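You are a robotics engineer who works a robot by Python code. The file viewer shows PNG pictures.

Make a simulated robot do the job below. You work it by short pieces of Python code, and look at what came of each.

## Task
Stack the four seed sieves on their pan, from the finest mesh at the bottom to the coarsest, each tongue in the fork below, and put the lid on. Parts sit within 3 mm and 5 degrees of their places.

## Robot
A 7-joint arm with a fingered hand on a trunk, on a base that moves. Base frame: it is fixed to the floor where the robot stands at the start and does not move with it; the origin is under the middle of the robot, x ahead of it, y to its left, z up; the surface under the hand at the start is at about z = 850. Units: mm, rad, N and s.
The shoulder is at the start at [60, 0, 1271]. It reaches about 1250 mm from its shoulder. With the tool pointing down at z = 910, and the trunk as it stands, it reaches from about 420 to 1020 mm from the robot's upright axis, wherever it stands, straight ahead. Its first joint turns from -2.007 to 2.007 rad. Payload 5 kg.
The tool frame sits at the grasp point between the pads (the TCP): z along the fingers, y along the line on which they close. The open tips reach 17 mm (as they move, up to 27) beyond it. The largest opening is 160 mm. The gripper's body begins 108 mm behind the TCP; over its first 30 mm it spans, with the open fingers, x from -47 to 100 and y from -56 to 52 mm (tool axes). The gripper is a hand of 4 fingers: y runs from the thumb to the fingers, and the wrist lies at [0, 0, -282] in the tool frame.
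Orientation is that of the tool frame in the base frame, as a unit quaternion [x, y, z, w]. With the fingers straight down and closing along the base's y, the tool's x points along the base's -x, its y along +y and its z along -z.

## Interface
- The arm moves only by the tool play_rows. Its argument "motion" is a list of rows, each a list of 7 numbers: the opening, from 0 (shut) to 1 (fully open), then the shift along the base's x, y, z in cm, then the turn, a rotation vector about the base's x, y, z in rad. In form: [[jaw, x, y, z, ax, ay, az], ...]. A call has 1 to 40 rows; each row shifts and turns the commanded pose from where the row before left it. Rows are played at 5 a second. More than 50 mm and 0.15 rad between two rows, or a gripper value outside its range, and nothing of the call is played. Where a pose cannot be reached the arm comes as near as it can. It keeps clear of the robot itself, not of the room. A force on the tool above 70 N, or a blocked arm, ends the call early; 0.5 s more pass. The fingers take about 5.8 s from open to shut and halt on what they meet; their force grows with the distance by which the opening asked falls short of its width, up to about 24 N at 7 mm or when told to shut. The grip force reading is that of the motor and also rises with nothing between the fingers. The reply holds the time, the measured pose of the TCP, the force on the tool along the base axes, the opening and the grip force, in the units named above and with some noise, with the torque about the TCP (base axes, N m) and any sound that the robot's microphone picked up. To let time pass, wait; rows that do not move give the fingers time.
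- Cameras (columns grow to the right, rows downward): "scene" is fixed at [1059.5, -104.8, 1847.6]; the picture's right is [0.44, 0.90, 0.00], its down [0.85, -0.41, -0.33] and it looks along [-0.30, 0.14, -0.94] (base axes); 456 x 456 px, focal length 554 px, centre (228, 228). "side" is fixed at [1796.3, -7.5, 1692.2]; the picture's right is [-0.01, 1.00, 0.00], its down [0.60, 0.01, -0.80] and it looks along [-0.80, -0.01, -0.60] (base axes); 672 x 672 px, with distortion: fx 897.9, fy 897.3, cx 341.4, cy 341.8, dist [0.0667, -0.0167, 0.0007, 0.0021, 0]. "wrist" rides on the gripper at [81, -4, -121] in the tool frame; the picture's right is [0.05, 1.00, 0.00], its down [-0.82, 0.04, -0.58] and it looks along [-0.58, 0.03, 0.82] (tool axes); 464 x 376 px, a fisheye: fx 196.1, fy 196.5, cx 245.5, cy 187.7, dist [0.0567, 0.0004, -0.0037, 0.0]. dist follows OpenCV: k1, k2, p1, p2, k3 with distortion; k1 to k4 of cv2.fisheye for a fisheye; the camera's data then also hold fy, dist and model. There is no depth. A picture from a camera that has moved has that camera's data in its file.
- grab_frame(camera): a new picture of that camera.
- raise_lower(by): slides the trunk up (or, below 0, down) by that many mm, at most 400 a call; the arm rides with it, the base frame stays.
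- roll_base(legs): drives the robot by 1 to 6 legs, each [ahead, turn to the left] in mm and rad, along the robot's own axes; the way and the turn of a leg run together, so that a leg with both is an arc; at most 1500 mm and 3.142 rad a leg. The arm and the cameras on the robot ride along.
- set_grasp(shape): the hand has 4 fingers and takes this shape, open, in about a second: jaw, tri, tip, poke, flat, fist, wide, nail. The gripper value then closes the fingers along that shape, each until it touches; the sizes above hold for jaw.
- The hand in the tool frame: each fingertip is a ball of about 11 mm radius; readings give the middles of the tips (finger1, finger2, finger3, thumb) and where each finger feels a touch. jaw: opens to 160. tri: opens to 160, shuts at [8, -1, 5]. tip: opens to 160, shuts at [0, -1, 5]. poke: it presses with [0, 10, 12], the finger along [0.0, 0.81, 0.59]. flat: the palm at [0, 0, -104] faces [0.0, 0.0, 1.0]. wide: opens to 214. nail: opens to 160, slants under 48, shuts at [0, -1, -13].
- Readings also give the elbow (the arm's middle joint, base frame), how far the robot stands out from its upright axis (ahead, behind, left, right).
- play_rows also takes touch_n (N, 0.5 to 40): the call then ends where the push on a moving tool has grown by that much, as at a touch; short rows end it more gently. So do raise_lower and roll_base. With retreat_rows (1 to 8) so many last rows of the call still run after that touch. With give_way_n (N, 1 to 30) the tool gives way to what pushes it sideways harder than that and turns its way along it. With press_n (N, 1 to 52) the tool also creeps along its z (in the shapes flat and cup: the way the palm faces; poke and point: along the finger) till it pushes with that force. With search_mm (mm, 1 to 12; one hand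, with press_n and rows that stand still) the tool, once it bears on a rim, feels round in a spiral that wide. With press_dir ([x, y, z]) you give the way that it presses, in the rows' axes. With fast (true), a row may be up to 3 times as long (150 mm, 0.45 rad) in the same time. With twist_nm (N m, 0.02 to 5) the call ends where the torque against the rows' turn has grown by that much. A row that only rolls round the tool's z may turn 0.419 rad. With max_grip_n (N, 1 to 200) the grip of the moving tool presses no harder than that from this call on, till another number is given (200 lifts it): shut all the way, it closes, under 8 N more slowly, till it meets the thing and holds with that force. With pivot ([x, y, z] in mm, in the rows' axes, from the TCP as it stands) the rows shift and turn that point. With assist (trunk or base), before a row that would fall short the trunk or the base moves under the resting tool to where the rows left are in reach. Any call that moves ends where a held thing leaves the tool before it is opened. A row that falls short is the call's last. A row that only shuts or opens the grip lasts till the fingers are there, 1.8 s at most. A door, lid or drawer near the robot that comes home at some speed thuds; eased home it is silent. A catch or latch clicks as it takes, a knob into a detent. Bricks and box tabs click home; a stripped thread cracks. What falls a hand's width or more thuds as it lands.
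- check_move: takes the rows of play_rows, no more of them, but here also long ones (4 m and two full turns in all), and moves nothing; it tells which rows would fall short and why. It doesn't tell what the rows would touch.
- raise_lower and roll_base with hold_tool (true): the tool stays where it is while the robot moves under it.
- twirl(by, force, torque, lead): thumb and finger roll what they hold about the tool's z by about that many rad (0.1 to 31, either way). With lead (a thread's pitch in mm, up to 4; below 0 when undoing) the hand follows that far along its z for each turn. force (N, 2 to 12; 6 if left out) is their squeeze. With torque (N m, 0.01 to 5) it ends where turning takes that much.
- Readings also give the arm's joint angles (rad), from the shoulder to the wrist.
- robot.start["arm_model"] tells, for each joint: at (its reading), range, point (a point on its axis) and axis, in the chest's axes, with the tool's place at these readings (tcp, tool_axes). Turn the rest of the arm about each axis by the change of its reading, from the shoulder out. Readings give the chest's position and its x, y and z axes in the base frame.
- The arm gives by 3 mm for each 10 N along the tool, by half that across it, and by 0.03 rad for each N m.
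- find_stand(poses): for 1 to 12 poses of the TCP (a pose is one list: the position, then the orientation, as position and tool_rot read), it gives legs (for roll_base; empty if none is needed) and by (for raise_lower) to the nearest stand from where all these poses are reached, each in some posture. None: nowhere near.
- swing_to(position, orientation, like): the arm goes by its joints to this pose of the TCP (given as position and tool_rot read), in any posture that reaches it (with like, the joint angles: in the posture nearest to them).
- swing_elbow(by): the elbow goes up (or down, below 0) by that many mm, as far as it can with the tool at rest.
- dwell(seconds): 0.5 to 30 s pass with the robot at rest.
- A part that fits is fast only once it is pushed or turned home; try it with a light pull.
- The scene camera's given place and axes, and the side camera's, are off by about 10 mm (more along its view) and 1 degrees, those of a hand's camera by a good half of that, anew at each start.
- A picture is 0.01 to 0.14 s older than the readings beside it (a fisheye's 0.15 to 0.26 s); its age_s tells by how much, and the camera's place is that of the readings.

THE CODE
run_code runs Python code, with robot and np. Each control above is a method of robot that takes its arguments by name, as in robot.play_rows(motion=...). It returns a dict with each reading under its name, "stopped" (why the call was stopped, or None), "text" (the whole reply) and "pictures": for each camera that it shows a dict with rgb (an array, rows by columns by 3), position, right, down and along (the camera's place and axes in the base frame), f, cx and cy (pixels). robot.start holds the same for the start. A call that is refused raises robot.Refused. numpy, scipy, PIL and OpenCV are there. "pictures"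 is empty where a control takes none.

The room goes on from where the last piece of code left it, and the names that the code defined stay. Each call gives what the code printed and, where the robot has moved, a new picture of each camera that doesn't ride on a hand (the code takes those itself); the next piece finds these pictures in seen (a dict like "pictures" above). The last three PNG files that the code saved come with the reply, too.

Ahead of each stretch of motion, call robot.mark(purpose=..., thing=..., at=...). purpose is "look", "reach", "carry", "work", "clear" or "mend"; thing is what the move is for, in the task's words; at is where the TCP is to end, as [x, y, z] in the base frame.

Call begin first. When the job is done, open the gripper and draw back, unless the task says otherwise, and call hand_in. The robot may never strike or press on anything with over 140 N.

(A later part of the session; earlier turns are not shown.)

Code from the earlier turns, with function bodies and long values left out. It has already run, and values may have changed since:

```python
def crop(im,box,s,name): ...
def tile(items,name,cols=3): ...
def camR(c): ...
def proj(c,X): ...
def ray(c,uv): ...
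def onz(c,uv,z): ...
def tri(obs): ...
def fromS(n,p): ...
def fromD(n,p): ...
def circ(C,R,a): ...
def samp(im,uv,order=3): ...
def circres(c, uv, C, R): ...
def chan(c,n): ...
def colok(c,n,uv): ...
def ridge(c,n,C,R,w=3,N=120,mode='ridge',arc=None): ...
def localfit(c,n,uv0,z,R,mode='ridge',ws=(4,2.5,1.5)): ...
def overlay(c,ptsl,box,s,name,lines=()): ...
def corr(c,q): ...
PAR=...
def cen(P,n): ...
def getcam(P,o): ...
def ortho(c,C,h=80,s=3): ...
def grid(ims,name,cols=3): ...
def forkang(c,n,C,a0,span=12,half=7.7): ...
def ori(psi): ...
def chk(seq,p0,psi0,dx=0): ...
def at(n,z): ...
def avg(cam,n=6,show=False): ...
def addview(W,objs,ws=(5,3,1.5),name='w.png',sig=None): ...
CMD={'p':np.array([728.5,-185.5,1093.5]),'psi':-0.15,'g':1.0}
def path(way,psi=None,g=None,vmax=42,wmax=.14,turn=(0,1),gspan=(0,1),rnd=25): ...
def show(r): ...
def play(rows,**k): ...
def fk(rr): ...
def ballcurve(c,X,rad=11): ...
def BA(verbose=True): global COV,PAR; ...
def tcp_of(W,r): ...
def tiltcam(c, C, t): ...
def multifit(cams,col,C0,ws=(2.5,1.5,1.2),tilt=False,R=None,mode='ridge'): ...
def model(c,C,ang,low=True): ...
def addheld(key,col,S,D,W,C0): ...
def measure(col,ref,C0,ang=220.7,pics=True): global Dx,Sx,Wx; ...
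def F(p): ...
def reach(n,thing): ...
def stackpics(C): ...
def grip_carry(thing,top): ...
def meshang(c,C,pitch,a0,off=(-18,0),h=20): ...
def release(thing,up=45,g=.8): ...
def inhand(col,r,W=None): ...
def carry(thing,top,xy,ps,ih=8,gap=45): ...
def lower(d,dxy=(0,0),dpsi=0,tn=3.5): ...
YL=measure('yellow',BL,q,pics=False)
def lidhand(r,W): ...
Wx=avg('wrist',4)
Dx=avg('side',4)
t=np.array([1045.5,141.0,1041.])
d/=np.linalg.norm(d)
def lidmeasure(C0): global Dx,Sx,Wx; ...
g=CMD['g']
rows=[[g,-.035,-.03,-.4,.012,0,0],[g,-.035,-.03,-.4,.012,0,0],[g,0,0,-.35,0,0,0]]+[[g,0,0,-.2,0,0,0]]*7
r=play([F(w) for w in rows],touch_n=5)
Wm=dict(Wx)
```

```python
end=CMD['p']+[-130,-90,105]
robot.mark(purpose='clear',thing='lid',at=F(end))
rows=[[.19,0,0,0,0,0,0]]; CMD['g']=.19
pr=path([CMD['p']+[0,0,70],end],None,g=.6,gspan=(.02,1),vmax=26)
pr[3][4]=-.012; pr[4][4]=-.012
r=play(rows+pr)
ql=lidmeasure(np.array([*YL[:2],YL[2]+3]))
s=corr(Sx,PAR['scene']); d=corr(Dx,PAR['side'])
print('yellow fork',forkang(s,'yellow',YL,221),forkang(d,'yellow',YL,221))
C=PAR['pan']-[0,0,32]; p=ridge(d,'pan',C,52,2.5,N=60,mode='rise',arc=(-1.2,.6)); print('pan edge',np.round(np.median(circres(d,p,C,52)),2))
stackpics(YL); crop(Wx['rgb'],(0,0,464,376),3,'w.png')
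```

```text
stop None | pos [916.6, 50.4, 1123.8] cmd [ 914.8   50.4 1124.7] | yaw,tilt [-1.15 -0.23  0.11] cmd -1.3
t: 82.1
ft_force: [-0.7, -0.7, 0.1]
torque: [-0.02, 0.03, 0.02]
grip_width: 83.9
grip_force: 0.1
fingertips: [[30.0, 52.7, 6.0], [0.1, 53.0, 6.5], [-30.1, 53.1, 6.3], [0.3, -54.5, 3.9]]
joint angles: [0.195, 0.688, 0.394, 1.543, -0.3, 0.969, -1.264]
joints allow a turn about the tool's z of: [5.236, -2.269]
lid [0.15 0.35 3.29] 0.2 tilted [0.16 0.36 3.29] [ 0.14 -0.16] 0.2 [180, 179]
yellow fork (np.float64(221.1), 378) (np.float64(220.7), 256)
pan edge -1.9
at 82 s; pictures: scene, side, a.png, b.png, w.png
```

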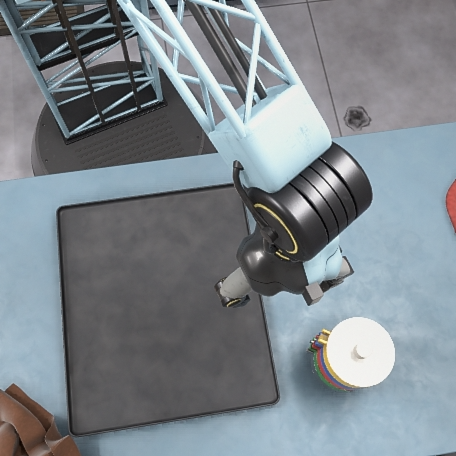

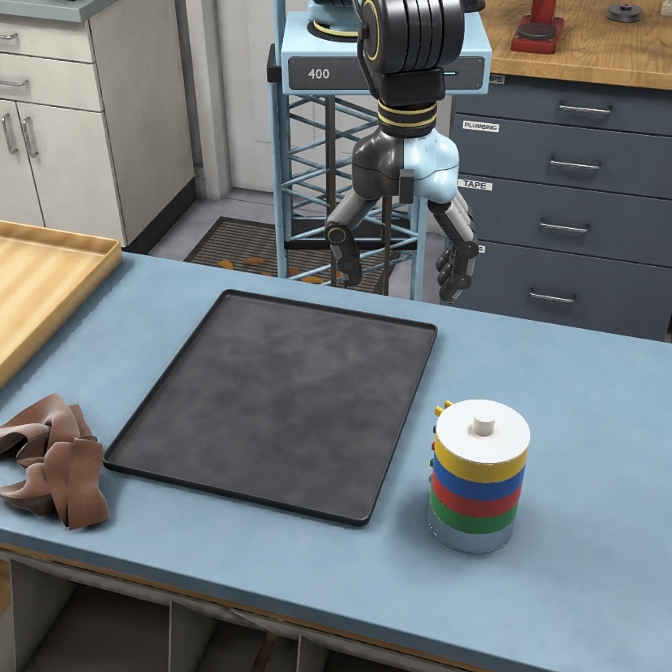

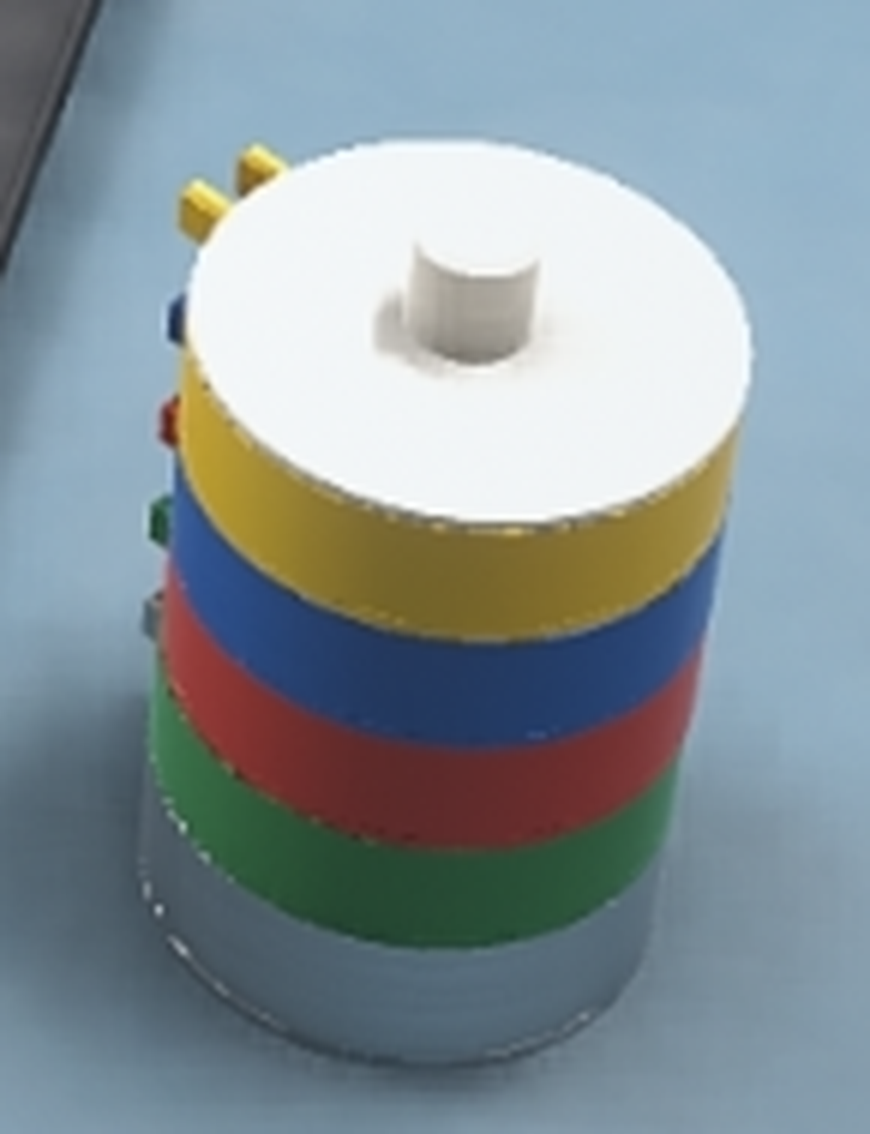

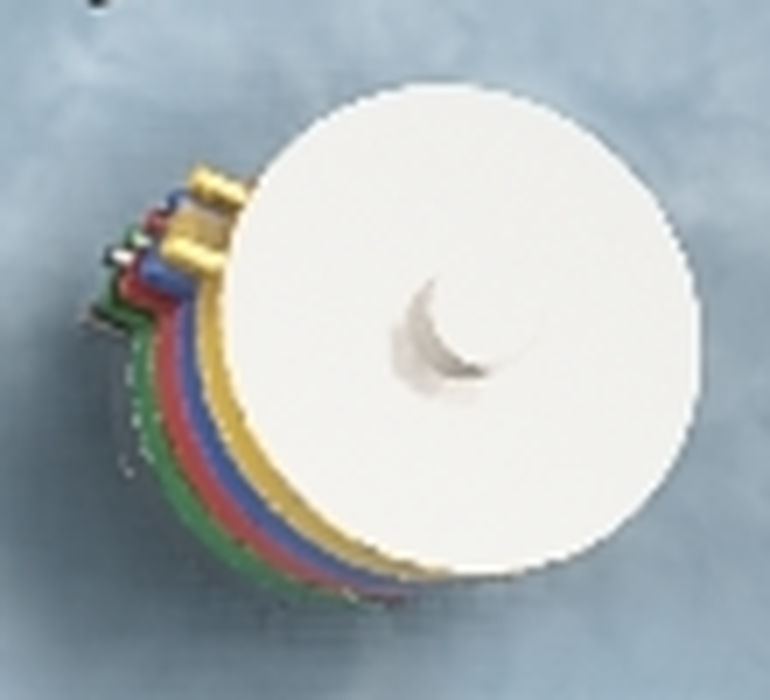

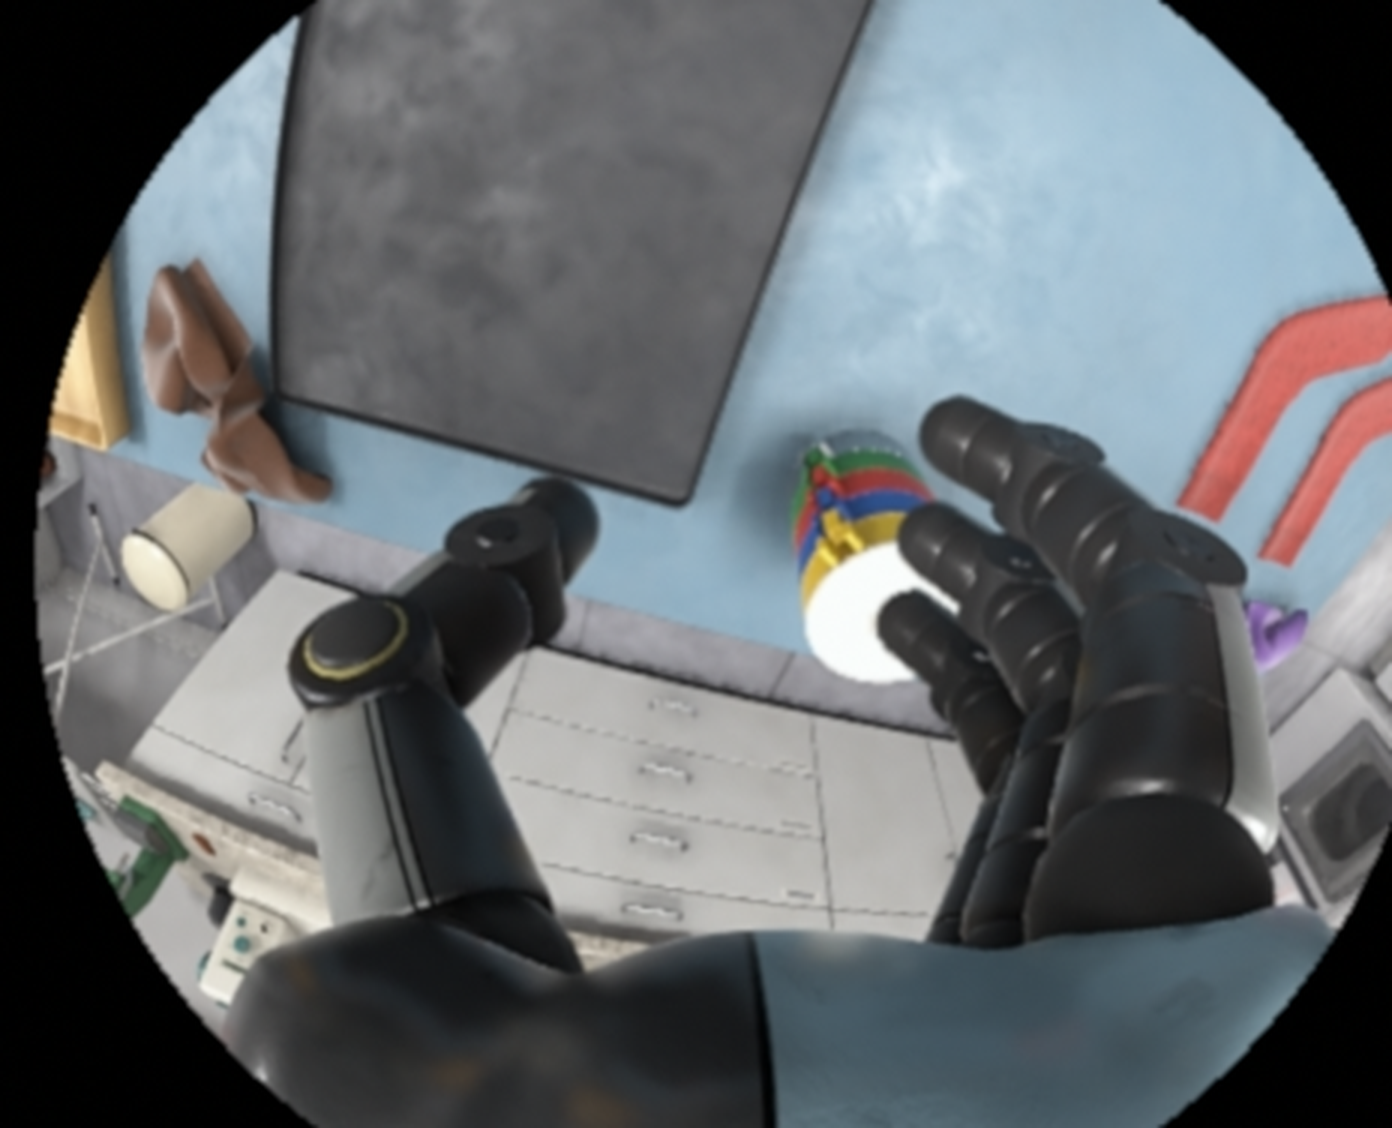

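Request:
hand_in()

```text
Handed in.
```

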